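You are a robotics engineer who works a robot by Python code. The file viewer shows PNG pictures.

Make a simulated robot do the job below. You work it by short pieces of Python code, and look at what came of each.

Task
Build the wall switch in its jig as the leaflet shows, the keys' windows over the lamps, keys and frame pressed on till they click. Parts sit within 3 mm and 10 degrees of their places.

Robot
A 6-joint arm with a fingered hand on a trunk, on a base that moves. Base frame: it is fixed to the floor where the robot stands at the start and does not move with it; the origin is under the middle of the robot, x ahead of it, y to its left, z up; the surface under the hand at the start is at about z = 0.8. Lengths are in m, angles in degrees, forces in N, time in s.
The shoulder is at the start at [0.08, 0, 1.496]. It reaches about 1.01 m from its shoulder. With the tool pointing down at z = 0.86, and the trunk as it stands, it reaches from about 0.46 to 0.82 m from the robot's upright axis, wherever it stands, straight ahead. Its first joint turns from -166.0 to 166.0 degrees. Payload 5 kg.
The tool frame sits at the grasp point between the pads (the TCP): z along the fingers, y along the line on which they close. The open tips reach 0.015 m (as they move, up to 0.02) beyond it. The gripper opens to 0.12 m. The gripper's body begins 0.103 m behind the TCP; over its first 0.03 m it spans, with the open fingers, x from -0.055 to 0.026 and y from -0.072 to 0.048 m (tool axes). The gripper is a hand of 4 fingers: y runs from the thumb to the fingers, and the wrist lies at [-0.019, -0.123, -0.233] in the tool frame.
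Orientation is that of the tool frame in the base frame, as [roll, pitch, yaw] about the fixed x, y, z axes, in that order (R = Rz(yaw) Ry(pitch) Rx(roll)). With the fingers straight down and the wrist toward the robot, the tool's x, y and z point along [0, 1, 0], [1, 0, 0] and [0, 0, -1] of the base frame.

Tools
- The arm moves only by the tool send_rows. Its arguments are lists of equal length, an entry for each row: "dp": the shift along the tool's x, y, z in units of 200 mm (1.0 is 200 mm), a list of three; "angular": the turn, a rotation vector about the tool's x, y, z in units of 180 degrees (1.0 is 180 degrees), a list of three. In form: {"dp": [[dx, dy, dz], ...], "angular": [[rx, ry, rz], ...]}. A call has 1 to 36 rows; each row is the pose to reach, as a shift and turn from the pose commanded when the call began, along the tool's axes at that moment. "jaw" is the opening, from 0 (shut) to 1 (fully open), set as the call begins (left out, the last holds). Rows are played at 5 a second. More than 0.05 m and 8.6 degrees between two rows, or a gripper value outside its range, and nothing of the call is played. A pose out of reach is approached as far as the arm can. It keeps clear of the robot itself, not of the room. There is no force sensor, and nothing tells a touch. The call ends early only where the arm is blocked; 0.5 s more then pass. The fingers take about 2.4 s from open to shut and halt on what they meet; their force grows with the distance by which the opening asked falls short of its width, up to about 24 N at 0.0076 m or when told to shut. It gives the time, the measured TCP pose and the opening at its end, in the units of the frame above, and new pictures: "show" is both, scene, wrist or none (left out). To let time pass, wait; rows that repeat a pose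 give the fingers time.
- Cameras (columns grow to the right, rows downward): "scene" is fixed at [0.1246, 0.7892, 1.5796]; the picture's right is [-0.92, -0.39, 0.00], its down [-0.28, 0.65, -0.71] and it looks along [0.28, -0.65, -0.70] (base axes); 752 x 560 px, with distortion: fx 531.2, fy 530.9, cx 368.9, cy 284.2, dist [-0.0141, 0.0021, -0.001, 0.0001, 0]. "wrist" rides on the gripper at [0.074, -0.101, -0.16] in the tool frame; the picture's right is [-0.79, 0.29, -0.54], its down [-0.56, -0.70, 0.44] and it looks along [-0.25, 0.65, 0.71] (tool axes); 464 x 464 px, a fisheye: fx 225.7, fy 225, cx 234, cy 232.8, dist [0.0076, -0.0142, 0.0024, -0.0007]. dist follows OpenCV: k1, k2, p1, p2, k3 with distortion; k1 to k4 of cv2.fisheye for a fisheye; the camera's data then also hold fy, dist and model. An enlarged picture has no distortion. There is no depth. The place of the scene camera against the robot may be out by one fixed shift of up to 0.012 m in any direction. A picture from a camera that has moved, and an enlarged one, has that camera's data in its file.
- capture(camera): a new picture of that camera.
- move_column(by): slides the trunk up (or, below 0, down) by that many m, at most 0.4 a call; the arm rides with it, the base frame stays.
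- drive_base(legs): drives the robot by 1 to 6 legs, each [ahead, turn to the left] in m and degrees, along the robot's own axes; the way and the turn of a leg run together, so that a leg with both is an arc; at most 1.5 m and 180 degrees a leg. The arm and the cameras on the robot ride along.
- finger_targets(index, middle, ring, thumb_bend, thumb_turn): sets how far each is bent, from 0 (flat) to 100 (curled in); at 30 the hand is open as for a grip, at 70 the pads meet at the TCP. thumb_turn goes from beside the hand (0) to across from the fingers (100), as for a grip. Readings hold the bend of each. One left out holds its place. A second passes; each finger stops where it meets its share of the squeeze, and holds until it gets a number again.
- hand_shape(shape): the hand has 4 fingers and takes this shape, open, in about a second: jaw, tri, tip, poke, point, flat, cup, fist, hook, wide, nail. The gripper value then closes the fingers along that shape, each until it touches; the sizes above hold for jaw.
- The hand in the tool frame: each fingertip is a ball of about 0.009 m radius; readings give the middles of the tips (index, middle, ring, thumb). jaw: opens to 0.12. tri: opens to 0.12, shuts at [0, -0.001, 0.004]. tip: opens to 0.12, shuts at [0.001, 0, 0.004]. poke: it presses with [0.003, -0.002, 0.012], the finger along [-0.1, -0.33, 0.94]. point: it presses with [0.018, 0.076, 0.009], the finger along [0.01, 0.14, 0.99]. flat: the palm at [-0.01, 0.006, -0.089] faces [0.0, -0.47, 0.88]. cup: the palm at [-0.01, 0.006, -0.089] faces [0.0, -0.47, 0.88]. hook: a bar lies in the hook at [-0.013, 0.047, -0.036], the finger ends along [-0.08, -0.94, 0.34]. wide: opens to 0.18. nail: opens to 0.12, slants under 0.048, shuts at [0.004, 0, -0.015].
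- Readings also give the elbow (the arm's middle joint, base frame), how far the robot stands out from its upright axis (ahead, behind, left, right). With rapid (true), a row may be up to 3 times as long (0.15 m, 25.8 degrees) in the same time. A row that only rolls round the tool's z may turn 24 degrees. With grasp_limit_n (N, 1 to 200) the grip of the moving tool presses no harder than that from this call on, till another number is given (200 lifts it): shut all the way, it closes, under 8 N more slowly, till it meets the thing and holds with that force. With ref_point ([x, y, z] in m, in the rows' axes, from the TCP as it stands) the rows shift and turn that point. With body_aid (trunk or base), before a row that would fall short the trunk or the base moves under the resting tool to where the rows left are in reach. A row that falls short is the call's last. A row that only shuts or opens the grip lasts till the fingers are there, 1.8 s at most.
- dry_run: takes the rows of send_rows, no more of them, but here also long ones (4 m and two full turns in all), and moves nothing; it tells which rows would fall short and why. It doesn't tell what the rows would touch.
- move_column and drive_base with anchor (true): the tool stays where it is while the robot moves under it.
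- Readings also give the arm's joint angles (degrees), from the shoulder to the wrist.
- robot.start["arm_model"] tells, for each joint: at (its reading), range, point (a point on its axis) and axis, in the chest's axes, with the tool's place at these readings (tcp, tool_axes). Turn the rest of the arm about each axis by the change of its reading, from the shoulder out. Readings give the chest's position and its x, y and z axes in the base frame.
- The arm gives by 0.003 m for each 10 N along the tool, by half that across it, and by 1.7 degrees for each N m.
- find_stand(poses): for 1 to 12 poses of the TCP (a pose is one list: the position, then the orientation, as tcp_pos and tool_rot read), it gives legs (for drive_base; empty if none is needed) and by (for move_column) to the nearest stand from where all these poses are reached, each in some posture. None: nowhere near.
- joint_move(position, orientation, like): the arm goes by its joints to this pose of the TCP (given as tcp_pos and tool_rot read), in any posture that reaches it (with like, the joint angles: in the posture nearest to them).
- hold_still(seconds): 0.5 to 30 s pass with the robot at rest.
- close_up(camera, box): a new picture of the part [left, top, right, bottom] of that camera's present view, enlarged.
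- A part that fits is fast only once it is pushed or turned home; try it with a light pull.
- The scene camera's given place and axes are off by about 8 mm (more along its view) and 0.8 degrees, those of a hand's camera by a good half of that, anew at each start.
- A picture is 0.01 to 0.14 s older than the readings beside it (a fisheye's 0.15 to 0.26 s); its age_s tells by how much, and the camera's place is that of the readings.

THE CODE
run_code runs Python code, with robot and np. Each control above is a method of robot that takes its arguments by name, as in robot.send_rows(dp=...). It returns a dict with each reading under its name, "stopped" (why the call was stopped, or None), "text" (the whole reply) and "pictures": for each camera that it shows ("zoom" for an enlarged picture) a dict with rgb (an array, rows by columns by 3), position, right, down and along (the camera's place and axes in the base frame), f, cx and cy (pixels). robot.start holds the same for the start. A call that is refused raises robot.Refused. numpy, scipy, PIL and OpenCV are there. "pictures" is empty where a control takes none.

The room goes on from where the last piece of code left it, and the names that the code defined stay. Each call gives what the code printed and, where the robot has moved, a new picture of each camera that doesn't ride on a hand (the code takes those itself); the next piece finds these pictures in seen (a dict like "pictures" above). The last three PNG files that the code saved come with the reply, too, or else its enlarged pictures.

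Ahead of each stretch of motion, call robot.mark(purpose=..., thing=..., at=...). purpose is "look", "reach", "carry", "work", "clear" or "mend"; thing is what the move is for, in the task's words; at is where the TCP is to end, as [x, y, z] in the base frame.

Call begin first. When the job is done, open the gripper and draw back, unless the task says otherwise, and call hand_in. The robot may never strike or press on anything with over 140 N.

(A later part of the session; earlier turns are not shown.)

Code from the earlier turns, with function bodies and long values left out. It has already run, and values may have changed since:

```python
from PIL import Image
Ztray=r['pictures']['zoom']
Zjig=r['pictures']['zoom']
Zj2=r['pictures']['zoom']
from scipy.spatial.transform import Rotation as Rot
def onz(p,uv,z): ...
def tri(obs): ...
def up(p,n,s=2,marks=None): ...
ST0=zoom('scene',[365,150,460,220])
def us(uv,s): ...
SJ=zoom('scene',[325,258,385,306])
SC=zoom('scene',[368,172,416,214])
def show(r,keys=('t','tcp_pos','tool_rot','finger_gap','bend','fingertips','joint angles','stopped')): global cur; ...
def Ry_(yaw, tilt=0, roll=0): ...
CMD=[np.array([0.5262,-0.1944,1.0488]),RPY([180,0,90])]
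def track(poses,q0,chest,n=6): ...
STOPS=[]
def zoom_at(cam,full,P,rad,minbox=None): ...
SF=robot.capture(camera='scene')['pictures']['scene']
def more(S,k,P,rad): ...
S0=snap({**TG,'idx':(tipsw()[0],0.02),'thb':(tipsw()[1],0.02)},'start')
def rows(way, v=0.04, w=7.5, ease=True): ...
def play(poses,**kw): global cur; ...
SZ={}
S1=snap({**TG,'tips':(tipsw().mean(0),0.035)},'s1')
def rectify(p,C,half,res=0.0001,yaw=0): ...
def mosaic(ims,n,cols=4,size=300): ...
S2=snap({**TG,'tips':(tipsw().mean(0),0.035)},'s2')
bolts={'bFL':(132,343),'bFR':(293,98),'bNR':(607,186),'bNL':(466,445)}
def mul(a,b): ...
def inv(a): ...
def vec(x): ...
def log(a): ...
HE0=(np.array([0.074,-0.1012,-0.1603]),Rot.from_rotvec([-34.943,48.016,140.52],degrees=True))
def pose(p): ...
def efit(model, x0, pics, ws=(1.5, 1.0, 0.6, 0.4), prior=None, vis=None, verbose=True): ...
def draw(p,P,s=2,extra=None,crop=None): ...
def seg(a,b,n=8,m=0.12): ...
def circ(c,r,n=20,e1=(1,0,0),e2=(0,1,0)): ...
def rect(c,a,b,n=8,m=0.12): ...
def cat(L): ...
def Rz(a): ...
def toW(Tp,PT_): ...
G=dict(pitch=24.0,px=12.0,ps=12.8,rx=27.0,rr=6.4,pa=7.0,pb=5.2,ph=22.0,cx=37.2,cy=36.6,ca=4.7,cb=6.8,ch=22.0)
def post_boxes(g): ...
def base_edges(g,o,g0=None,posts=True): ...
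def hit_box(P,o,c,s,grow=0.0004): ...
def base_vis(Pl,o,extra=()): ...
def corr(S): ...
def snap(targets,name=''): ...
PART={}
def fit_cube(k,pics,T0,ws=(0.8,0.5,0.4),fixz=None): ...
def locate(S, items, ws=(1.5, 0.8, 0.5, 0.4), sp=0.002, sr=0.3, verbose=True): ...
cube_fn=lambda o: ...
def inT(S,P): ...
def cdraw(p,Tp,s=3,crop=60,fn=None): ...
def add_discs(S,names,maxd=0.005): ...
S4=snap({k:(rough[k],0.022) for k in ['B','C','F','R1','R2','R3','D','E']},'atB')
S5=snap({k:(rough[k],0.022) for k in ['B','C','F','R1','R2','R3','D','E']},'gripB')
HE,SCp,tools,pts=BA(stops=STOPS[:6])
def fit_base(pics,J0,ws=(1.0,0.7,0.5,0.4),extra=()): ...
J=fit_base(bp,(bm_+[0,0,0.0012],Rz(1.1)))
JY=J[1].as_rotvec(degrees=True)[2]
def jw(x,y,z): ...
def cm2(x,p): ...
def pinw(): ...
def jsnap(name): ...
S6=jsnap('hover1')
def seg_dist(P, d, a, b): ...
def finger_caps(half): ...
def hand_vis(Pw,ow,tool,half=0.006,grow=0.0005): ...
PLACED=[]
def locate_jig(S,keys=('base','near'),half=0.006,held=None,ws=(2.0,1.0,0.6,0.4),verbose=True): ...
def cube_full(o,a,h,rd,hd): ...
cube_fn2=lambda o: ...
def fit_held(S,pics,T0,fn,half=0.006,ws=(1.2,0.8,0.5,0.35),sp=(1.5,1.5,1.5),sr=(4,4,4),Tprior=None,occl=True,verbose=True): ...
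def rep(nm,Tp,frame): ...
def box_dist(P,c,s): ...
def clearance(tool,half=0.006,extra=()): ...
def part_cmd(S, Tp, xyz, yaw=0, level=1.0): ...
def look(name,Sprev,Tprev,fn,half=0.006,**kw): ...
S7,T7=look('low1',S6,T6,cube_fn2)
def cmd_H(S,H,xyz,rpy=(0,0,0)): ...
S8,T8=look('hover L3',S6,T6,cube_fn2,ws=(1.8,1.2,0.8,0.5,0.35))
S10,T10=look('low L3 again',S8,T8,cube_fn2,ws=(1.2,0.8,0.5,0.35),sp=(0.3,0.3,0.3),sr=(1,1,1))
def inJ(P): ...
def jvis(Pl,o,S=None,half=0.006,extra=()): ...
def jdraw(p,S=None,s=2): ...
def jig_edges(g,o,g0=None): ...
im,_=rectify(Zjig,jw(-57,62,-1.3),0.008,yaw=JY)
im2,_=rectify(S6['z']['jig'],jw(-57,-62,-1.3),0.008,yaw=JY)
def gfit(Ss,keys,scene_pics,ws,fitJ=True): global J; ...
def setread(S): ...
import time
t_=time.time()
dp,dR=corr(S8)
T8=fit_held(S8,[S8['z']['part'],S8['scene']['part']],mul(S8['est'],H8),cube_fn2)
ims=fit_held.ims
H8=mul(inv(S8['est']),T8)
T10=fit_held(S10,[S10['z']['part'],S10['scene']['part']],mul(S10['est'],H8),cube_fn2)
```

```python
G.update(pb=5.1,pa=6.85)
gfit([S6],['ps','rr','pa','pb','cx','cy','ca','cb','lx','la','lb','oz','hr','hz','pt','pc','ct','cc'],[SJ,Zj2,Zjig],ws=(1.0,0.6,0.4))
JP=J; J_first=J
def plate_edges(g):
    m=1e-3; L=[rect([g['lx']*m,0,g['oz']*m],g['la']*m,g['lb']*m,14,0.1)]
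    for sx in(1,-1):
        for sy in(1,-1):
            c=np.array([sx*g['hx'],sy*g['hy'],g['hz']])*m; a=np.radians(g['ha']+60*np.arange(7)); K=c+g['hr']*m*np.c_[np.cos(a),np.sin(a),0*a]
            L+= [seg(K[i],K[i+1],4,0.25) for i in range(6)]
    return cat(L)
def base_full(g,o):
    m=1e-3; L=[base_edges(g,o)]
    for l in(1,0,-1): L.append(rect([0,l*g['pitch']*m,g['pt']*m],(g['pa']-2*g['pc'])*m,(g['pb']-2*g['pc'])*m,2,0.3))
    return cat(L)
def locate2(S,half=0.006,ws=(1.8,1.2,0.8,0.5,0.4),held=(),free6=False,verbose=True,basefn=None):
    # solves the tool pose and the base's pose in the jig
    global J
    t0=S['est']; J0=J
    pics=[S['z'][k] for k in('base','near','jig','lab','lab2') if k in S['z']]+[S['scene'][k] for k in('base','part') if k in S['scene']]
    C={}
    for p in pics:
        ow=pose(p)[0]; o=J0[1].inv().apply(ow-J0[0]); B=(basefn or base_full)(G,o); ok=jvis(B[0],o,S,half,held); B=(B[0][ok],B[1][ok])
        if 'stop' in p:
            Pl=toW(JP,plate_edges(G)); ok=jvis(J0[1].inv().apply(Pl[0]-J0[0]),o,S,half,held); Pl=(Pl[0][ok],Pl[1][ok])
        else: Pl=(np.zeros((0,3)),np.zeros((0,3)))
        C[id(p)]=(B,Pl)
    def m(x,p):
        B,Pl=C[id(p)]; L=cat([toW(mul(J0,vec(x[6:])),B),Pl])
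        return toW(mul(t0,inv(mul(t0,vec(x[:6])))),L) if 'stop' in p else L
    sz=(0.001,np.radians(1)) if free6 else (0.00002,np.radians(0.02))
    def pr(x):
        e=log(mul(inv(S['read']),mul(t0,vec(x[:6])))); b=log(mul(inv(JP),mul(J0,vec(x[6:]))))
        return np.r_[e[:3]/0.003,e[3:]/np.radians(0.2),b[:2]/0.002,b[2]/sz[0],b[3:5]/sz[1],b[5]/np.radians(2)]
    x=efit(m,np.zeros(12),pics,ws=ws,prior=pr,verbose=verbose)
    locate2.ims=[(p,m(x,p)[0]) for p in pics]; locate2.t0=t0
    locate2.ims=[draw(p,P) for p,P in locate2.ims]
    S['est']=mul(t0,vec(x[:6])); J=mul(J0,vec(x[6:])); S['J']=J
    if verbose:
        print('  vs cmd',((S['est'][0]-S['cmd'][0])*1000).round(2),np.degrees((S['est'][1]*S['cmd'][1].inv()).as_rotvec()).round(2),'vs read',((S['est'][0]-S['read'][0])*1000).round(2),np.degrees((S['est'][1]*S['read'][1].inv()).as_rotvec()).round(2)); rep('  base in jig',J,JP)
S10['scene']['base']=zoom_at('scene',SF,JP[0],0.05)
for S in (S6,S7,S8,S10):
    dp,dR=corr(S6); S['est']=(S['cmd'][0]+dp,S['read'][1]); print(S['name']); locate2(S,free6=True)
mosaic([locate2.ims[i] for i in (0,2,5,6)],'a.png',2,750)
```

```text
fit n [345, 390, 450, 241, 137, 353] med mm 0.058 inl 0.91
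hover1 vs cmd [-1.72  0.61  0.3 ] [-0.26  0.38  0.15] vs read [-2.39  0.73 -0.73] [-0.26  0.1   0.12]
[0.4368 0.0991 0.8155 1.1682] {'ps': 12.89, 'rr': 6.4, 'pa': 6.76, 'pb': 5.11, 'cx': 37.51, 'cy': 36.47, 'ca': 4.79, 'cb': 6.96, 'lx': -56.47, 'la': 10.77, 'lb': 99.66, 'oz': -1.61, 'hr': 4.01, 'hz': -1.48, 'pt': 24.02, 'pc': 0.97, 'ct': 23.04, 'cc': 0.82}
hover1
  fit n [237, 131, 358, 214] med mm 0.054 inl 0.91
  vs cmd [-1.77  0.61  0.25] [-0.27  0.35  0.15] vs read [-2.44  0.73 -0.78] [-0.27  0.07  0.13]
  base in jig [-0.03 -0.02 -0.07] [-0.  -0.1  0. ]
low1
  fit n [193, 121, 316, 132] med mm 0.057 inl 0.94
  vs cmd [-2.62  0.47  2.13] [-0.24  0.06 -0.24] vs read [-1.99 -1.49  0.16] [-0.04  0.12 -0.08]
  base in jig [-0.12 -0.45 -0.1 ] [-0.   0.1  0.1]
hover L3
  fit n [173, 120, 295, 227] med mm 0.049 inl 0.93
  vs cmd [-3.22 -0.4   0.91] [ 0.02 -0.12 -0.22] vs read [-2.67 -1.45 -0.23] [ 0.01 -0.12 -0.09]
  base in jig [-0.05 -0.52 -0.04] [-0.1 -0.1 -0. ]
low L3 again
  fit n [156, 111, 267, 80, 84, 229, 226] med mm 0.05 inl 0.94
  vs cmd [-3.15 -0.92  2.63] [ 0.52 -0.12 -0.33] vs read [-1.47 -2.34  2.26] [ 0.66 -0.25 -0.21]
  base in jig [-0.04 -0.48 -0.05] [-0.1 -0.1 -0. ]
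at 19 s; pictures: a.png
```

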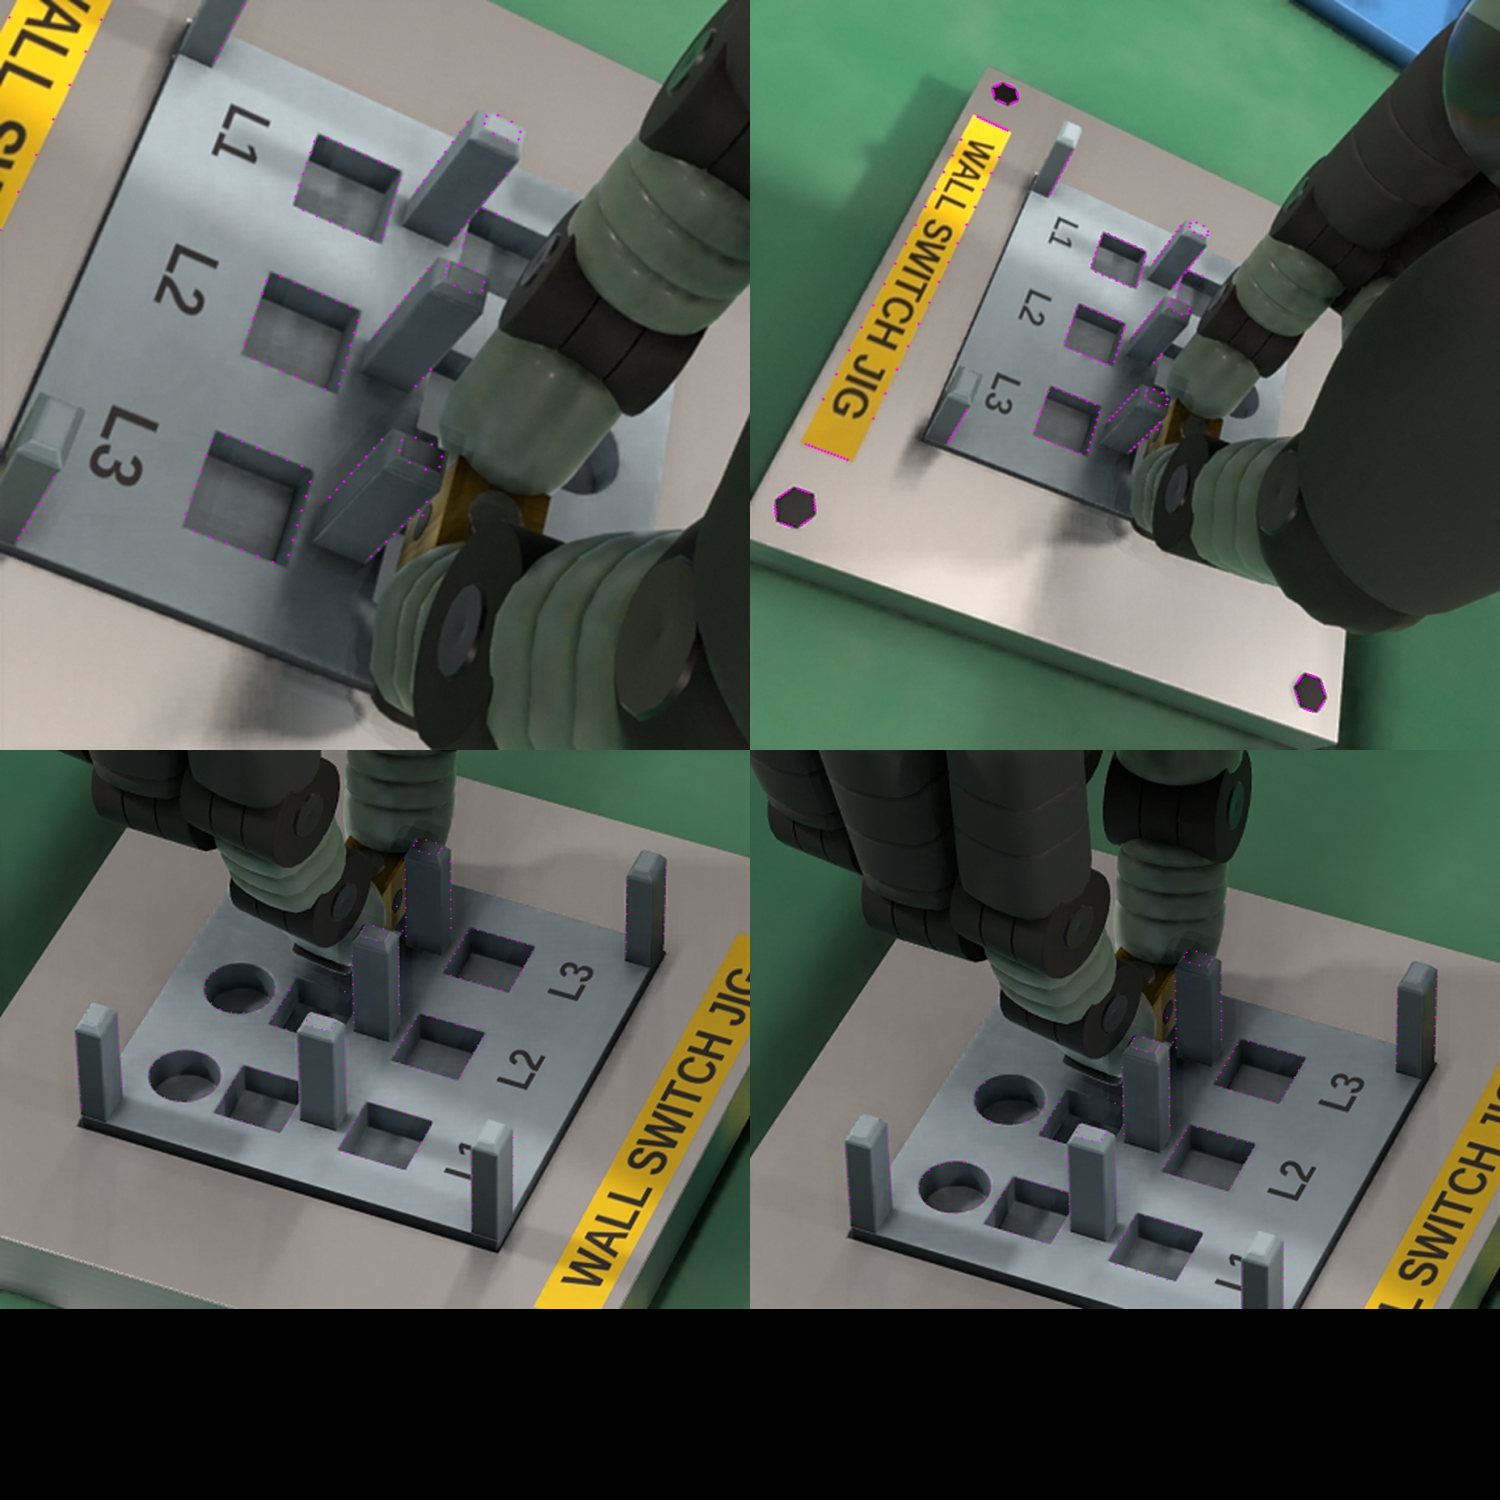

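```python
r=robot.hold_still(seconds=0.5); show(r)
def jsnap(name):
    S=snap({'part':(pinw()-[0,0,0.005],0.02),'base':(J[0],0.045),'near':(jw(-18,-10,0),0.028),'jig':(J[0],0.08),'lab':(jw(-55,-30,0),0.04)},name); setread(S)
    S['scene']['part']=zoom_at('scene',SF,pinw()-[0,0,0.012],0.04); S['scene']['base']=zoom_at('scene',SF,JP[0],0.05); return S
def look(name,H,fn,half=0.006,Sprev=None,**kw):
    S=jsnap(name); S['est']=(S['read'][0]+OFFJ,S['read'][1]) if Sprev is None else (S['cmd'][0]+corr(Sprev)[0],S['read'][1])
    locate2(S,half=half)
    Tp=fit_held(S,[S['z']['part'],S['scene']['part']],mul(S['est'],H),fn,half,**kw); rep('in tool',Tp,S['est']); rep('in base',Tp,J)
    mosaic(fit_held.ims,'a.png',2,480); S['H']=mul(inv(S['est']),Tp); S['T']=Tp; return S
OFFJ=np.array([-0.0022,-0.0005,0])
S11=look('low L3 fresh',H8,cube_fn2,ws=(1.5,1.0,0.6,0.35))
```

```text
{'t': 19.0, 'tcp_pos': [0.4526, 0.0764, 0.8334], 'tool_rot': [-179.5, -9.0, 175.6], 'finger_gap': 0.0079, 'bend': [66.0, 100.0, 100.0, 68.0, 100.0], 'fingertips': [[0.0024, 0.0131, 0.0052], [-0.0108, -0.0034, -0.0674], [-0.0327, -0.0054, -0.076], [0.0002, -0.0135, 0.0039]], 'joint angles': [6.7, 6.1, 0.0, 84.9, 36.7, -99.4, -86.0], 'stopped': None}
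  fit n [142, 102, 261, 76, 230, 228] med mm 0.047 inl 0.96
  vs cmd [-2.7  -0.56  0.55] [-0.3   0.04 -0.16] vs read [-1.44 -1.55  0.42] [-0.17  0.05  0.07]
  base in jig [-0.04 -0.46 -0.04] [-0.1 -0.2  0. ]
  fit n [55, 37] med mm 0.065 inl 0.88
in tool [0.93 0.54 3.58] [178.4   9.5 176.3]
in base [ 12.58 -24.03  15.19] [-1.6 -0.2 -1.8]
at 19 s; pictures: scene, a.png
```

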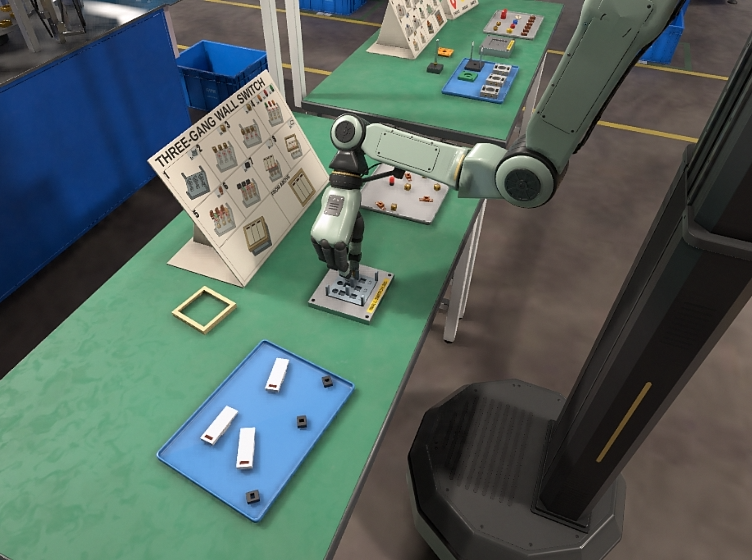

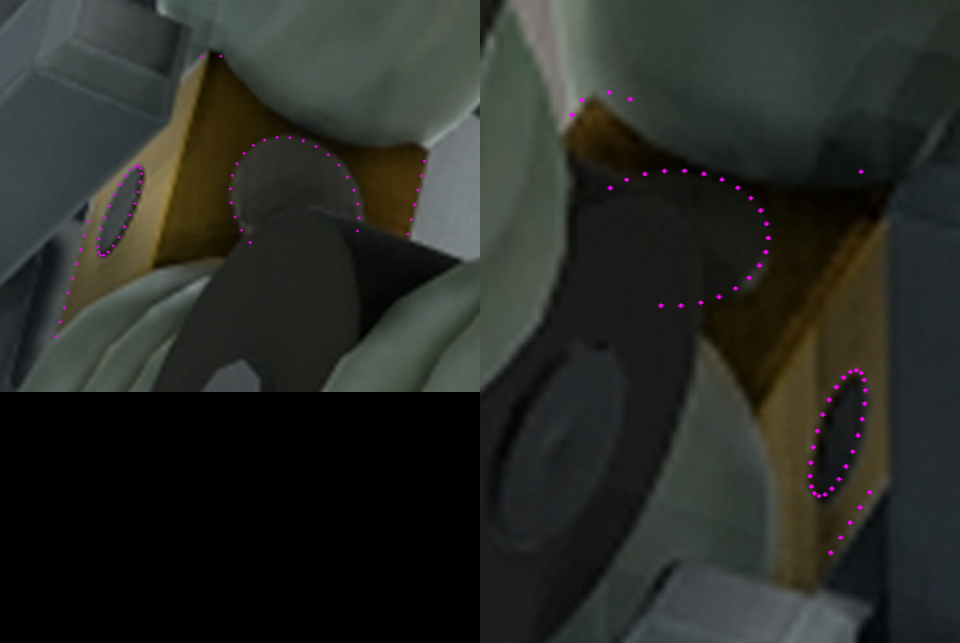

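```python
def go(way,v=0.04,w=7.5,dwell=2,**kw):
    P=rows(way,v,w); return play(P+[P[-1]]*dwell,**kw)
H=S11['H']
print(clearance(cmd_H(S11,H,(12,-24,12))[1]))
r=go([cmd_H(S11,H,(12,-24,14.8),(-0.5,0,0))[0],cmd_H(S11,H,(12,-24,12.0),(-0.5,0,0))[0]],v=0.0015)
S12=look('in L3',H,cube_fn2,Sprev=S11,ws=(1.0,0.6,0.35),sp=(0.5,0.5,0.5),sr=(2,2,2))
```

```text
{'idx': {'post1': 1.4, 'base': 2.3}, 'idx2': {'post1': 2.5}, 'thb': {'base': 1.8}}
t 20.1 tcp [0.4514 0.0767 0.8306] rot [179.3, -9.5, 177.7] err mm [-2.   1.8  0.2] deg [ 0.03  0.19 -0.09] gap 0.0079 tips [[0.0024, 0.0131, 0.0052], [0.0002, -0.0135, 0.0039]] stopped None
  fit n [143, 113, 257, 76, 218, 226] med mm 0.054 inl 0.94
  vs cmd [-2.91  0.48  0.57] [-0.17  0.29 -0.05] vs read [-1.04 -1.13  0.23] [-0.21  0.07  0.07]
  base in jig [-0.19  0.09 -0.05] [-0.1 -0.2  0.3]
  fit n [37, 29] med mm 0.055 inl 0.94
in tool [0.92 0.52 3.43] [177.7  10.5 176.7]
in base [ 11.87 -23.59  12.17] [-1.2 -0.8 -0.6]
at 20 s; pictures: scene, a.png
```

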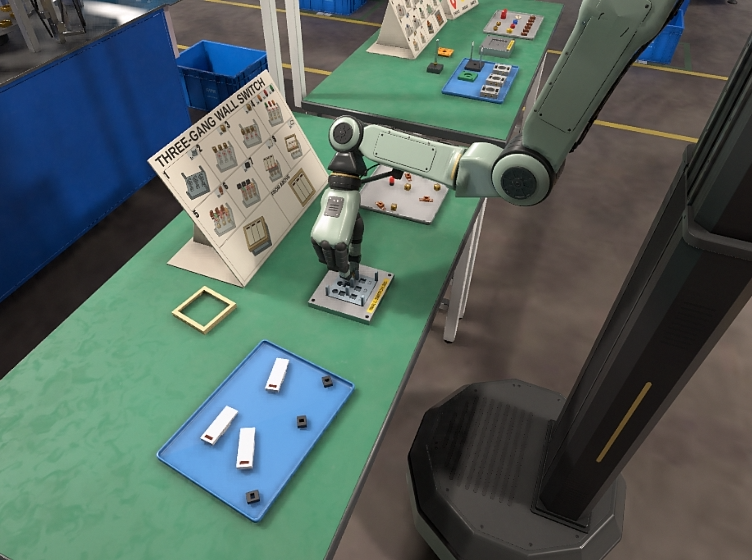

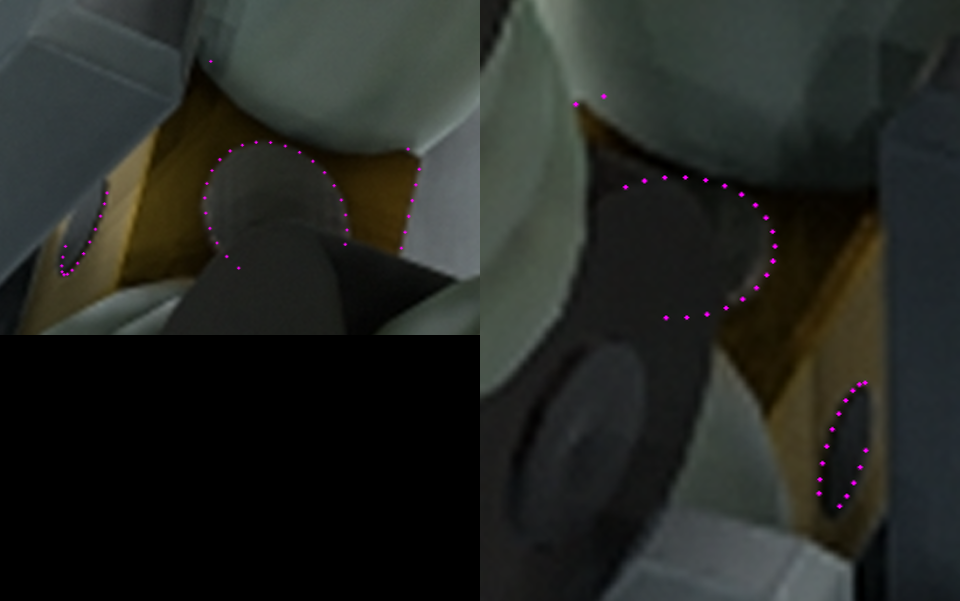

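```python
p0,R0=CMD
robot.mark(purpose='clear',thing='first terminal',at=(p0+[0.003,0,0.04]).round(4).tolist())
r=play([(p0,R0)]*3+rows([(p0+[0.001,0,0.012],R0),(p0+[0.003,0,0.04],R0)],v=[0.006,0.014]),jaw=0.155)
Z=zoom_at('scene',SF,JP[0],0.05); up(Z,'a.png',1.5)
```

```text
t 23.1 tcp [0.4542 0.0765 0.8714] rot [179.3, -9.3, 177.6] err mm [-2.2  1.6  1. ] deg [ 0.02 -0.01 -0.19] gap 0.0171 tips [[0.0013, 0.0189, 0.0049], [0.0001, -0.0189, 0.0044]] stopped None
at 23 s; pictures: scene, a.png
```

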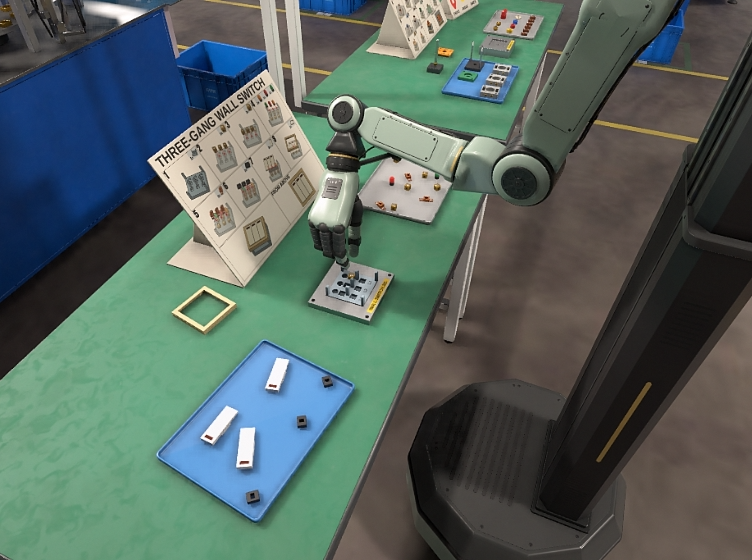

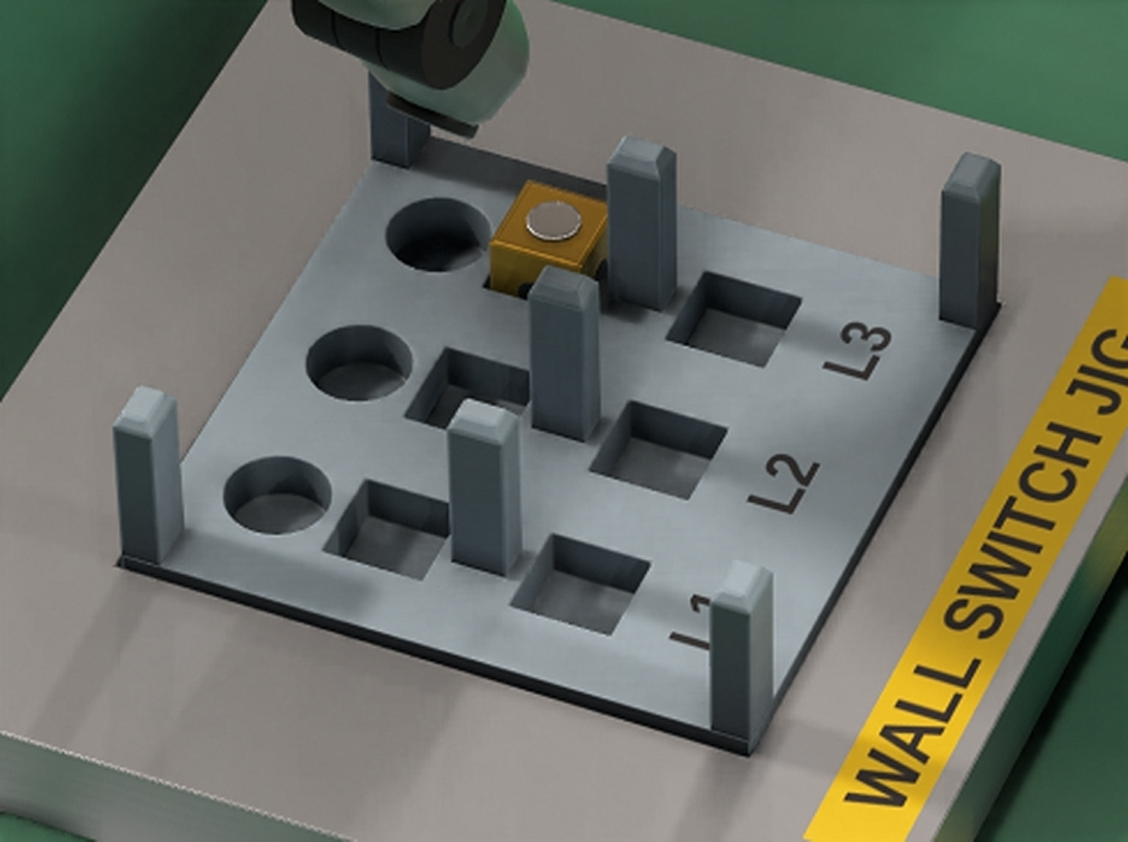

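```python
def seated(Z,x,y,z=8.0,fn=cube_fn2,ws=(1.5,1.0,0.6,0.4)):
    T0=(jw(x,y,z),J[1]); o=pose(Z)[0]; L=fn(T0[1].inv().apply(o-T0[0])); Pl=J[1].inv().apply(toW(T0,L)[0]-J[0])
    ok=base_vis(Pl,J[1].inv().apply(o-J[0]))&(Pl[:,2]>0.001); L=(L[0][ok],L[1][ok])
    m=lambda v,p:toW(mul(T0,vec(v)),L)
    v=efit(m,np.zeros(6),[Z],ws=ws,prior=lambda v:np.r_[v[:2]/0.0003,v[2]/0.005,v[3:]/np.radians(3)],verbose=False); Tp=mul(T0,vec(v)); rep('seated',Tp,J); return draw(Z,m(v,Z)[0],3,crop=60)
Image.fromarray(seated(Z,12,-24)).save('a.png')
def Rg_(yaw,tilt,roll=-1.5,d=4.5): return Ry_(yaw,tilt,roll)*Rot.from_euler('z',d,degrees=True)
CT=np.array([0.0009,0.0005,0.0036])
def Hnom(tilt,roll=-1.5,top=CT):  # part frame in the tool, part heading 0 when the tool heads 180
    return (np.array(top),Rg_(180,tilt,roll).inv())
for tilt in (8,15,20,25,30):
    print(tilt,clearance(cmd_H(S12,Hnom(tilt),(12,24,12))[1]), clearance(cmd_H(S12,Hnom(-tilt),(-12,24,12))[1]))
ch=np.array([0,0.001,1.4967]); q0=cur['joint angles']
for tilt,x in ((25,12),(-25,-12)):
    print(tilt,track([cmd_H(S12,Hnom(tilt),(x,24,50))[1]],q0,ch)[0].round(0))
    for k in 'ACDEF':
        y0=PART[k][1].as_rotvec(degrees=True)[2]
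        for n in (90,180):
            q,e=track([(PART[k][0]+[0,0,0.04],Rg_(y0+n,tilt))],q0,ch); q2,e2=track([(PART[k][0],Rg_(y0+n,tilt))],q,ch); print('   ',k,round(y0+n),q.round(0),q2.round(0),round(e2,3))
```

```text
seated [ 11.71 -24.05   7.3 ] [-0.   0.2  0.4]
8 {'idx': {'base': 2.3}, 'idx2': {}, 'thb': {'post1': -0.1, 'base': 1.9}} {'idx': {'base': 2.2}, 'idx2': {}, 'thb': {'post1': 0.4, 'base': 1.9}}
15 {'idx': {'base': 2.4}, 'idx2': {}, 'thb': {'post1': 0.8, 'base': 1.9}} {'idx': {'base': 2.2}, 'idx2': {}, 'thb': {'post1': 0.9, 'base': 1.9}}
20 {'idx': {'base': 2.4}, 'idx2': {}, 'thb': {'post1': 1.1, 'base': 1.9}} {'idx': {'base': 2.2}, 'idx2': {}, 'thb': {'post1': 1.1, 'base': 2.0}}
25 {'idx': {'base': 2.5}, 'idx2': {}, 'thb': {'post1': 1.2, 'base': 1.9}} {'idx': {'base': 2.3}, 'idx2': {}, 'thb': {'post1': 1.1, 'base': 2.0}}
30 {'idx': {'base': 2.5}, 'idx2': {}, 'thb': {'post1': 1.2, 'base': 1.9}} {'idx': {'base': 2.3}, 'idx2': {}, 'thb': {'post1': 1.1, 'base': 2.0}}
25 [   1.   14.    0.   75.   40. -108.  -72.]
    A 63 [ 56.  20.   0.  65.  39. -62. -27.] [ 56.  22.   0.  55.  42. -56. -33.] 0.0
    A 153 [  49.   54.    0.   12.   28.  -85. -105.] [  49.   51.    0.   12.   28.  -79. -107.] 0.381
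    C 81 [ 58.   8.   0.  82.  42. -79. -39.] [ 58.   9.   0.  74.  43. -74. -44.] 0.0
    C 171 [  43.   50.    0.   12.   21.  -98. -114.] [  43.   47.    0.   12.   21.  -92. -116.] 0.113
    D 97 [ 63.  23.   0.  60.  43. -89. -60.] [ 63.  26.   0.  49.  43. -83. -66.] 0.0
    D 187 [  44.   52.    0.   12.    9.  -99. -130.] [  44.   49.    0.   12.    9.  -94. -131.] 0.206
    E 57 [ 66.  -3.   0.  95.  38. -71. -26.] [ 66.  -2.   0.  87.  40. -65. -31.] 0.0
    E 147 [  56.   34.    0.   43.   29. -108.  -98.] [  56.   42.    0.   20.   28.  -95. -105.] 0.0
    F 96 [ 50.   4.   0.  87.  43. -85. -45.] [ 50.   5.   0.  80.  43. -80. -49.] 0.0
    F 186 [  32.   36.    0.   39.   20. -113. -113.] [  32.   45.    0.   12.   18.  -96. -119.] 0.012
-25 [   2.  -17.    0.  111.   42.  -73. -103.]
    A 63 [ 34.  10.   0.  81. -23. -49.  -3.] [ 34.  11.   0.  72. -26. -43.   1.] 0.0
    A 153 [  56.   29.    0.   53.   47.  -83. -130.] [  56.   32.    0.   39.   48.  -76. -138.] 0.0
    C 81 [ 33.  -9.   0. 102.  -7. -47. -26.] [ 33.  -8.   0.  95.  -7. -41. -25.] 0.0
    C 171 [  56.   15.    0.   75.   45. -101. -137.] [  56.   16.    0.   66.   45.  -95. -142.] 0.0
    D 97 [ 52.  -4.   0.  97.  26. -54. -72.] [ 52.  -3.   0.  90.  28. -48. -76.] 0.0
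    D 187 [  60.   30.    0.   50.   38. -108. -159.] [  60.   34.    0.   36.   36.  -99. -165.] 0.0
    E 57 [ 34. -11.   0. 104. -27. -54.   3.] [ 34. -11.   0.  97. -29. -48.   7.] 0.0
    E 147 [  66.    4.    0.   89.   46.  -93. -125.] [  66.    4.    0.   81.   46.  -88. -130.] 0.0
    F 96 [ 26. -16.   0. 108.   1. -46. -37.] [ 26. -15.   0. 101.   2. -39. -37.] 0.0
    F 186 [  47.   10.    0.   81.   44. -107. -141.] [  47.   11.    0.   73.   43. -102. -146.] 0.0
at 23 s; pictures: a.png
```

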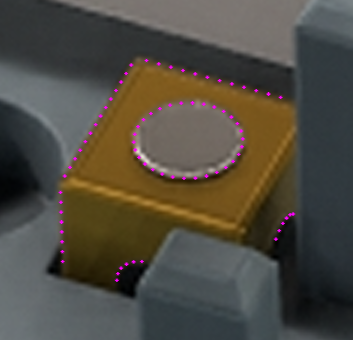

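```python
PLACED.append((np.array([12,-24,7.5])/1000,np.array([12,12,7.5])/1000))
for a,b in [((288,106),(404,590)),((84,389),(257,388)),((497,498),(75,482))]:
    print(tri([(Ztray,a),(S1['full'],us(b,1.5))]))
# rockers
RK=dict(ha=0.0138,hb=0.0114,hh=0.0072,oa=0.0078,ob=0.0062,wl=0.0344,wb=0.0087,wh=0.002,dx=0.0125,dr=0.0027)
def rocker_edges(o,g=None,o0=None):
    g=g or RK   # frame: top centre of the hub, x along the wings
    zw=-g['hh']+g['wh']; L=[rect([0,0,0],g['oa'],g['ob'],6),rect([0,0,0],g['ha'],g['hb'],8)]
    for s in(1,-1):
        L.append(circ([s*g['dx'],0,zw+0.0003],g['dr'],16)); L.append(seg([s*g['wl']/2,-g['wb']/2,zw],[s*g['wl']/2,g['wb']/2,zw],6) if s*o[0]<0.017 else seg([s*g['wl']/2,-g['wb']/2,-g['hh']],[s*g['wl']/2,g['wb']/2,-g['hh']],6))
        for t in(1,-1):
            z=zw if t*o[1]<0.0044 else -g['hh']
            L.append(seg([s*g['ha']/2,t*g['wb']/2,z],[s*g['wl']/2,t*g['wb']/2,z],6))
    for t in(1,-1):
        if t*o[1]>0.02: L.append(seg([-g['ha']/2,t*g['hb']/2,-g['hh']],[g['ha']/2,t*g['hb']/2,-g['hh']],6))
    P,Tg=cat(L)
    ok=~hit_box(P,np.array(o),np.array([0,0,0.]),np.array([RK['ha'],RK['hb'],RK['hh']]),-0.0001)|(P[:,2]>-0.001) if o0 is None else o0
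    rocker_edges.ok=ok
    return P[ok],Tg[ok]
rk=list(RK); T0s={}
for k in('R1','R2','R3'):
    d=pts[k+'b']-pts[k+'a']; T0s[k]=((pts[k+'a']+pts[k+'b'])/2+[0,0,0.0049],Rz(np.degrees(np.arctan2(d[1],d[0]))))
rp={k:[S2['z'][k],S4['z'][k],S5['z'][k],SZ[k]] for k in T0s}; allp=[p for k in rp for p in rp[k]]; who={id(p):i for i,k in enumerate(rp) for p in rp[k]}
oo={id(p):T0s[k][1].inv().apply(pose(p)[0]-T0s[k][0]) for k in rp for p in rp[k]}; okk={}
for p in allp: rocker_edges(oo[id(p)]); okk[id(p)]=rocker_edges.ok
def rm(x,p):
    i=who[id(p)]; return toW((np.r_[x[1+3*i:3+3*i],x[0]],Rz(x[3+3*i])),rocker_edges(oo[id(p)],dict(zip(rk,x[10:])),okk[id(p)]))
x0=np.r_[T0s['R1'][0][2],np.concatenate([np.r_[T0s[k][0][:2],T0s[k][1].as_rotvec(degrees=True)[2]] for k in rp]),[RK[k] for k in rk]]
xr=efit(rm,x0,allp,ws=(0.8,0.5,0.35)); RK.update(dict(zip(rk,xr[10:].tolist()))); print(xr[:10],{k:round(v*1000,2) for k,v in RK.items()})
for i,k in enumerate(rp): PART[k]=(np.r_[xr[1+3*i:3+3*i],xr[0]],Rz(xr[3+3*i]))
mosaic([draw(p,rm(xr,p)[0],3,crop=40) for p in allp[:1]+allp[3:5]+allp[7:9]+allp[11:]],'a.png',3,480)
```

```text
(array([ 0.5608, -0.4304,  0.8098]), [0.0003, 0.0003])
(array([ 0.5563, -0.1677,  0.8089]), [0.0001, 0.0001])
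(array([ 0.3623, -0.1707,  0.8058]), [0.0014, 0.0014])
  fit n [112, 117, 119, 109, 115, 115, 118, 91, 123, 122, 118, 121] med mm 0.07 inl 0.89
[   0.8115    0.4929   -0.1887  -33.526     0.4744   -0.3309  -51.8058    0.3994   -0.2553 -164.05  ] {'ha': 13.55, 'hb': 11.57, 'hh': 7.86, 'oa': 8.11, 'ob': 6.16, 'wl': 33.6, 'wb': 8.47, 'wh': 2.44, 'dx': 12.52, 'dr': 2.63}
at 23 s; pictures: a.png
```

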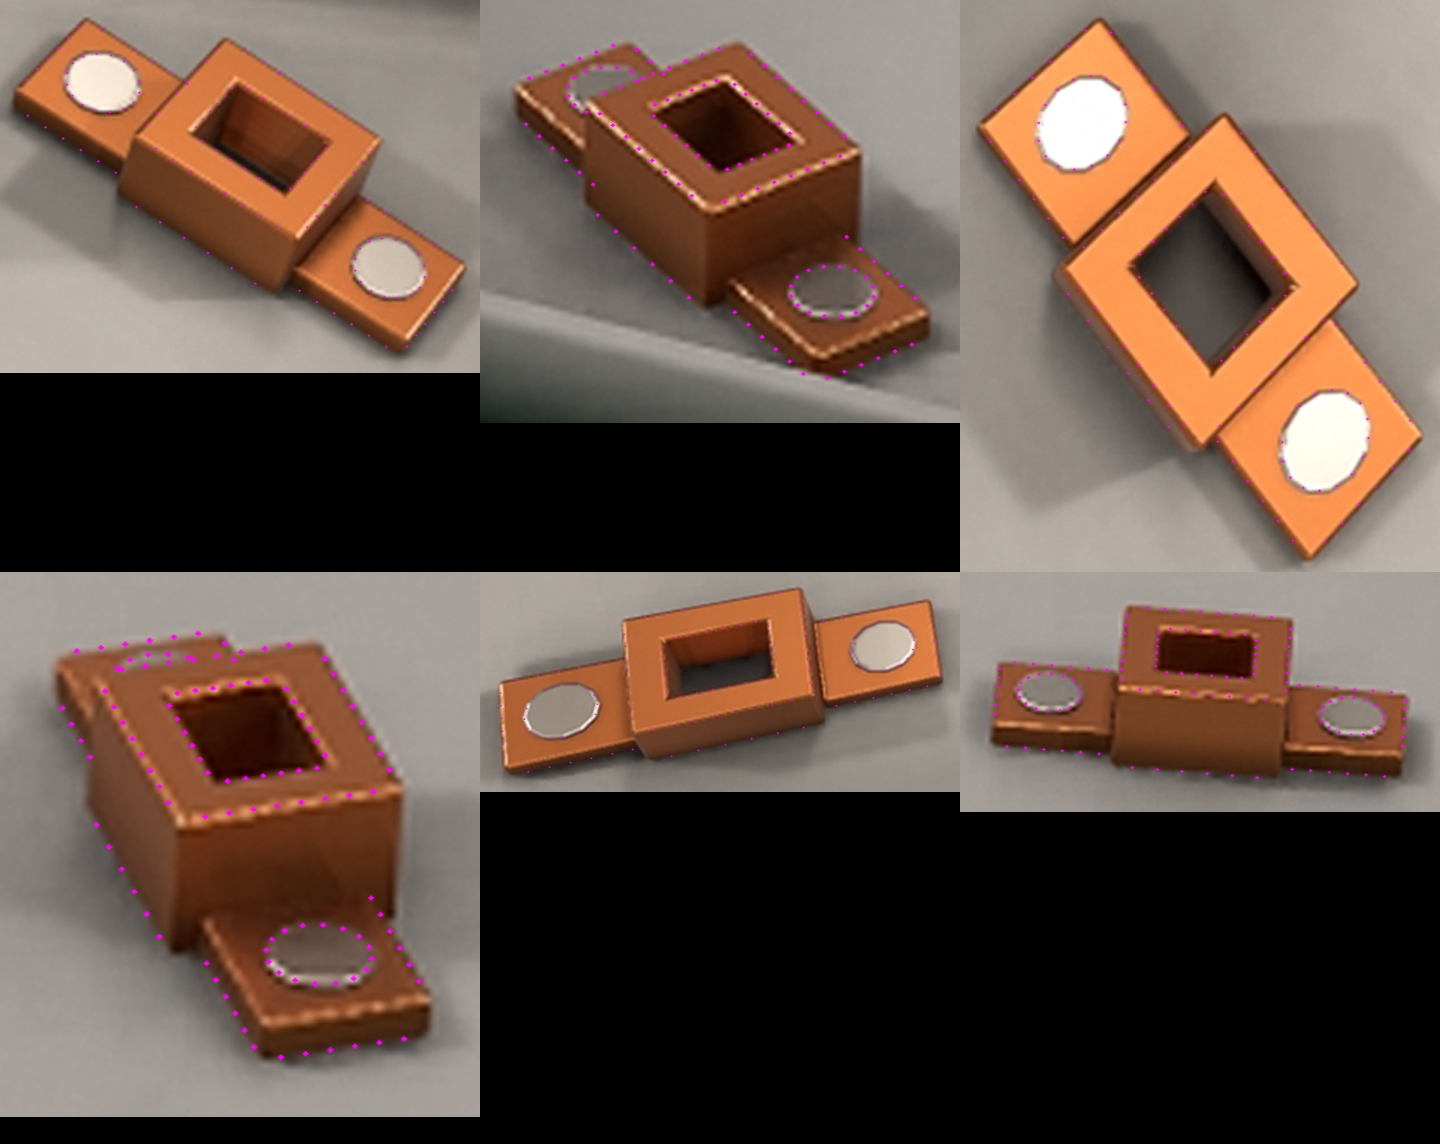

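```python
ZF=0.8036
LP=dict(r=0.0059,h=0.0205,hb=0.0075,rt=0.004,hs=0.018)
def lamp_edges(o,g=None):
    g=g or LP  # frame: top centre; h overall, hb top of the black foot above the bottom
    a=np.arctan2(o[1],o[0]); e=np.array([np.cos(a),np.sin(a),0]); t=np.array([-e[1],e[0],0]); L=[]
    for s in(1,-1): L.append(seg(s*t*g['r']+[0,0,-g['h']+0.0015],s*t*g['r']+[0,0,g['hs']-g['h']],14,0.03))
    b=np.linspace(-1.25,1.25,16)[:,None]
    L.append((g['r']*(np.cos(b)*e+np.sin(b)*t)+[0,0,g['hb']-g['h']],-np.sin(b)*e+np.cos(b)*t))
    b=np.linspace(-0.9,0.9,10)[:,None]
    L.append((-g['rt']*(np.cos(b)*e+np.sin(b)*t),-np.sin(b)*e+np.cos(b)*t))
    return cat(L)
l0={'Lr':onz(SC,us((750,146),2),ZF+0.0205)[0],'Lg':onz(ST0,us((860,255),1.5),ZF+0.0205)[0],'Lo':onz(ST0,us((1006,159),1.5),ZF+0.0205)[0]}
lpics={'Lr':[SC,S2['z']['B'],S2['z']['C']],'Lg':[SZ['Lg'],S2['z']['Lg'],S1['z']['Lg']],'Lo':[SZ['Lo'],S1['z']['Lo'],S0['z']['Lo']]}
lk=list(LP); ims=[]
for k in('Lg','Lr','Lo'):
    pics=lpics[k] if k!='Lr' else [SC]
    oo={id(p):pose(p)[0]-l0[k] for p in pics}
    if k=='Lg':
        m=lambda x,p:toW((np.r_[x[:2],ZF+x[3]],Rot.identity()),lamp_edges(oo[id(p)],dict(zip(lk,x[2:]))))
        x=efit(m,np.r_[l0[k][:2],[LP[q] for q in lk]],pics,ws=(1.5,1,0.6,0.4),prior=lambda x:np.array([(x[6]-0.018)/1e-4,(x[3]-0.0205)/5e-4])); LP.update(dict(zip(lk,x[2:].tolist()))); print(LP)
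    else:
        m=lambda x,p:toW((np.r_[x[:2],ZF+LP['h']],Rot.identity()),lamp_edges(oo[id(p)]))
        x=efit(m,l0[k][:2],pics,ws=(1.5,1,0.6,0.4))
    PART[k]=(np.r_[x[:2],ZF+LP['h']],Rot.identity()); print(k,PART[k][0]); ims+=[draw(p,m(x,p)[0],3,crop=50) for p in pics[:2]]
mosaic(ims,'a.png',5,260)
for k in 'ACDEF': PART[k]=(np.r_[pts[k][:2],0.8171],PART[k][1])
def hand_pts(half):
    i=np.array([0.0020,half+0.0079+0.0005,0.005]); t=np.array([-0.0002,-half-0.0090+0.0005,0.0035]); s=np.linspace(0,1,12)[:,None]; O=[]
    O+=[(i+s*[0,0.010,-0.016],0.0087,'idx'),(i+[0,0.011,-0.017]+s*[0.001,0.013,-0.023],0.0100,'idx2'),(t+s*[0,-0.011,-0.023],0.0100,'thb')]
    a=np.linspace(0,2*np.pi,13)[:,None]
    for c,sl,dor,sg,nm in((i,31,0.0094,1,'inail'),(t,25,0.0106,-1,'tnail')):
        sl=np.radians(sl); al=np.array([0,-sg*np.sin(sl),np.cos(sl)]); do=np.array([0,sg*np.cos(sl),np.sin(sl)])
        O.append((c+do*dor+0.005*(np.cos(a)*al+np.sin(a)*[1,0,0]),0.0008,nm))
    for c,hw,r,nm in((i+[0,0.0105,-0.0155],0.0095,0.0085,'idisc'),(t+[0,-0.0115,-0.0235],0.0113,0.0100,'tdisc')):
        O.append((np.r_[c+[hw,0,0]+r*(np.cos(a)*[0,1,0]+np.sin(a)*[0,0,1]),c+[-hw,0,0]+r*(np.cos(a)*[0,1,0]+np.sin(a)*[0,0,1])],0.0003,nm))
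    O.append((np.array([[-0.012,0.035,-0.04],[-0.034,0.033,-0.048],[-0.012,0.008,-0.043],[-0.034,0.005,-0.05]]),0.011,'mid'))
    return O
def clear_boxes(tool,half,boxes,lim=2.5):
    out={}
    for P,r,nm in hand_pts(half):
        Pw=tool[0]+tool[1].apply(P)
        for k,(Tb,c,s) in boxes.items():
            d=(box_dist(Tb[1].inv().apply(Pw-Tb[0]),np.array(c,float),np.array(s,float)).min()-r)*1000
            if d<lim and (k not in out or d<out[k][0]): out[k]=(round(float(d),1),nm)
    return out
TR=(np.array([0.4608,-0.3005,0.8098]),Rz(0.95))
ONTRAY=set('ACDEF')|{'R1','R2','R3','Lr','Lg','Lo'}
def tray_boxes(skip):
    B={'floor':(TR,(0,0,ZF-0.8098),(0.3,0.3,0.01))}
    for nm,c,s in(('rimx+',(0.099,0,0),(0.004,0.27,0.01)),('rimx-',(-0.099,0,0),(0.004,0.27,0.01)),('rimy+',(0,0.1325,0),(0.2,0.004,0.01)),('rimy-',(0,-0.1325,0),(0.2,0.004,0.01))): B[nm]=(TR,c,s)
    for k in ONTRAY-{skip}:
        if k[0]=='R': B[k]=(PART[k],(0,0,0),(0.0136,0.0116,0.008)); B[k+'w']=(PART[k],(0,0,-0.0051),(0.0336,0.0085,0.003))
        elif k[0]=='L': B[k]=(PART[k],(0,0,0),(0.0115,0.0115,0.021))
        else: B[k]=(PART[k],(0,0,0.0003),(0.012,0.012,0.0138))
    return B
def jig_boxes():
    B={f'post{j}':(J,c+[0,0,0.001],s+[0,0,0.001]) for j,(c,s) in enumerate(post_boxes(G))}
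    B.update({f'placed{j}':(J,c,s) for j,(c,s) in enumerate(PLACED)}); B['base']=(J,(0,0,0),(0.08,0.08,0.01)); return B
def Hgrip(tilt,off=0.0,high=0.0,roll=-1.5):
    # off: pinch shifted along the part's +x (m); high: pinch above the usual height
    R=Rg_(180,tilt,roll); return (np.array([0.0009,0.0005,0.0043])+R.inv().apply([-off,0,-high]),R.inv())
for k in 'ACDEF':
    for n in (-90,0,90):
        Tp=(PART[k][0],PART[k][1]*Rz(n)); out=[]
        for H in (Hgrip(18,0.002,0.001),Hgrip(-15,-0.002,0.001)):
            tool=mul(Tp,inv(H)); q,e=track([(tool[0]+[0,0,0.04],tool[1]),tool],q0,ch); out.append((clear_boxes(tool,0.0095,tray_boxes(k)),int(q[2+1]),int(q[5]),round(e,2)))
        print(k,round(180+Tp[1].as_rotvec(degrees=True)[2]),out)
for H,x in ((Hgrip(18,0.002,0.001),12),(Hgrip(-15,-0.002,0.001),-12)):
    for half in(0.006,0.008): print(x,half,clear_boxes(cmd_H(S12,H,(x,24,11))[1],half,jig_boxes()))
```

```text
fit n [50, 48, 50] med mm 0.039 inl 0.91
{'r': 0.005855878082629046, 'h': 0.021963047980357985, 'hb': 0.008731522057645665, 'rt': 0.004588896793020847, 'hs': 0.018000002856975804}
Lg [ 0.4055 -0.3569  0.8256]
  fit n [49] med mm 0.046 inl 0.94
Lr [ 0.501  -0.2836  0.8256]
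  fit n [48, 49, 48] med mm 0.059 inl 0.93
Lo [ 0.3877 -0.4063  0.8256]
A 63 [({}, 62, -55, np.float64(0.0)), ({}, 75, -45, np.float64(0.0))]
A 153 [({}, 11, -78, np.float64(0.31)), ({}, 27, -77, np.float64(0.0))]
A 243 [({}, 11, -87, np.float64(0.29)), ({}, 11, -90, np.float64(0.34))]
C 81 [({}, 80, -70, np.float64(0.0)), ({}, 96, -48, np.float64(0.0))]
C 171 [({}, 11, -91, np.float64(0.04)), ({}, 63, -99, np.float64(0.0))]
C 261 [({}, 40, -108, np.float64(0.0)), ({}, 11, -100, np.float64(0.02))]
D 97 [({'Lg': (-7.6, 'thb')}, 60, -81, np.float64(0.0)), ({'Lg': (-6.0, 'thb')}, 88, -58, np.float64(0.0))]
D 187 [({}, 11, -93, np.float64(0.15)), ({}, 34, -100, np.float64(0.0))]
D 277 [({'Lg': (-4.3, 'idx')}, 51, -102, np.float64(0.0)), ({'Lg': (-6.2, 'idx')}, 11, -97, np.float64(0.06))]
E 57 [({'rimx-': (0.9, 'tnail')}, 92, -62, np.float64(0.0)), ({'rimx-': (2.3, 'tnail')}, 100, -48, np.float64(0.0))]
E 147 [({}, 42, -101, np.float64(0.0)), ({}, 78, -94, np.float64(0.0))]
E 237 [({}, 42, -112, np.float64(0.0)), ({'rimx-': (2.2, 'inail')}, 37, -114, np.float64(0.0))]
F 96 [({'R1': (0.5, 'inail'), 'R1w': (1.9, 'inail')}, 85, -76, np.float64(0.0)), ({'R1': (0.9, 'inail'), 'R1w': (2.1, 'inail')}, 101, -49, np.float64(0.0))]
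F 186 [({'rimy+': (-0.6, 'idx')}, 38, -106, np.float64(0.0)), ({'rimy+': (-0.5, 'inail')}, 71, -105, np.float64(0.0))]
F 276 [({'R1': (-1.0, 'tnail'), 'R1w': (2.2, 'thb')}, 60, -114, np.float64(0.0)), ({'R1': (-1.2, 'tnail'), 'R1w': (2.0, 'tnail')}, 44, -117, np.float64(0.0))]
12 0.006 {'post1': (2.4, 'thb'), 'base': (2.4, 'thb')}
12 0.008 {'post1': (1.4, 'thb'), 'base': (2.4, 'thb')}
-12 0.006 {'base': (2.4, 'thb')}
-12 0.008 {'post1': (1.8, 'thb'), 'base': (2.3, 'thb')}
at 23 s; pictures: a.png
```

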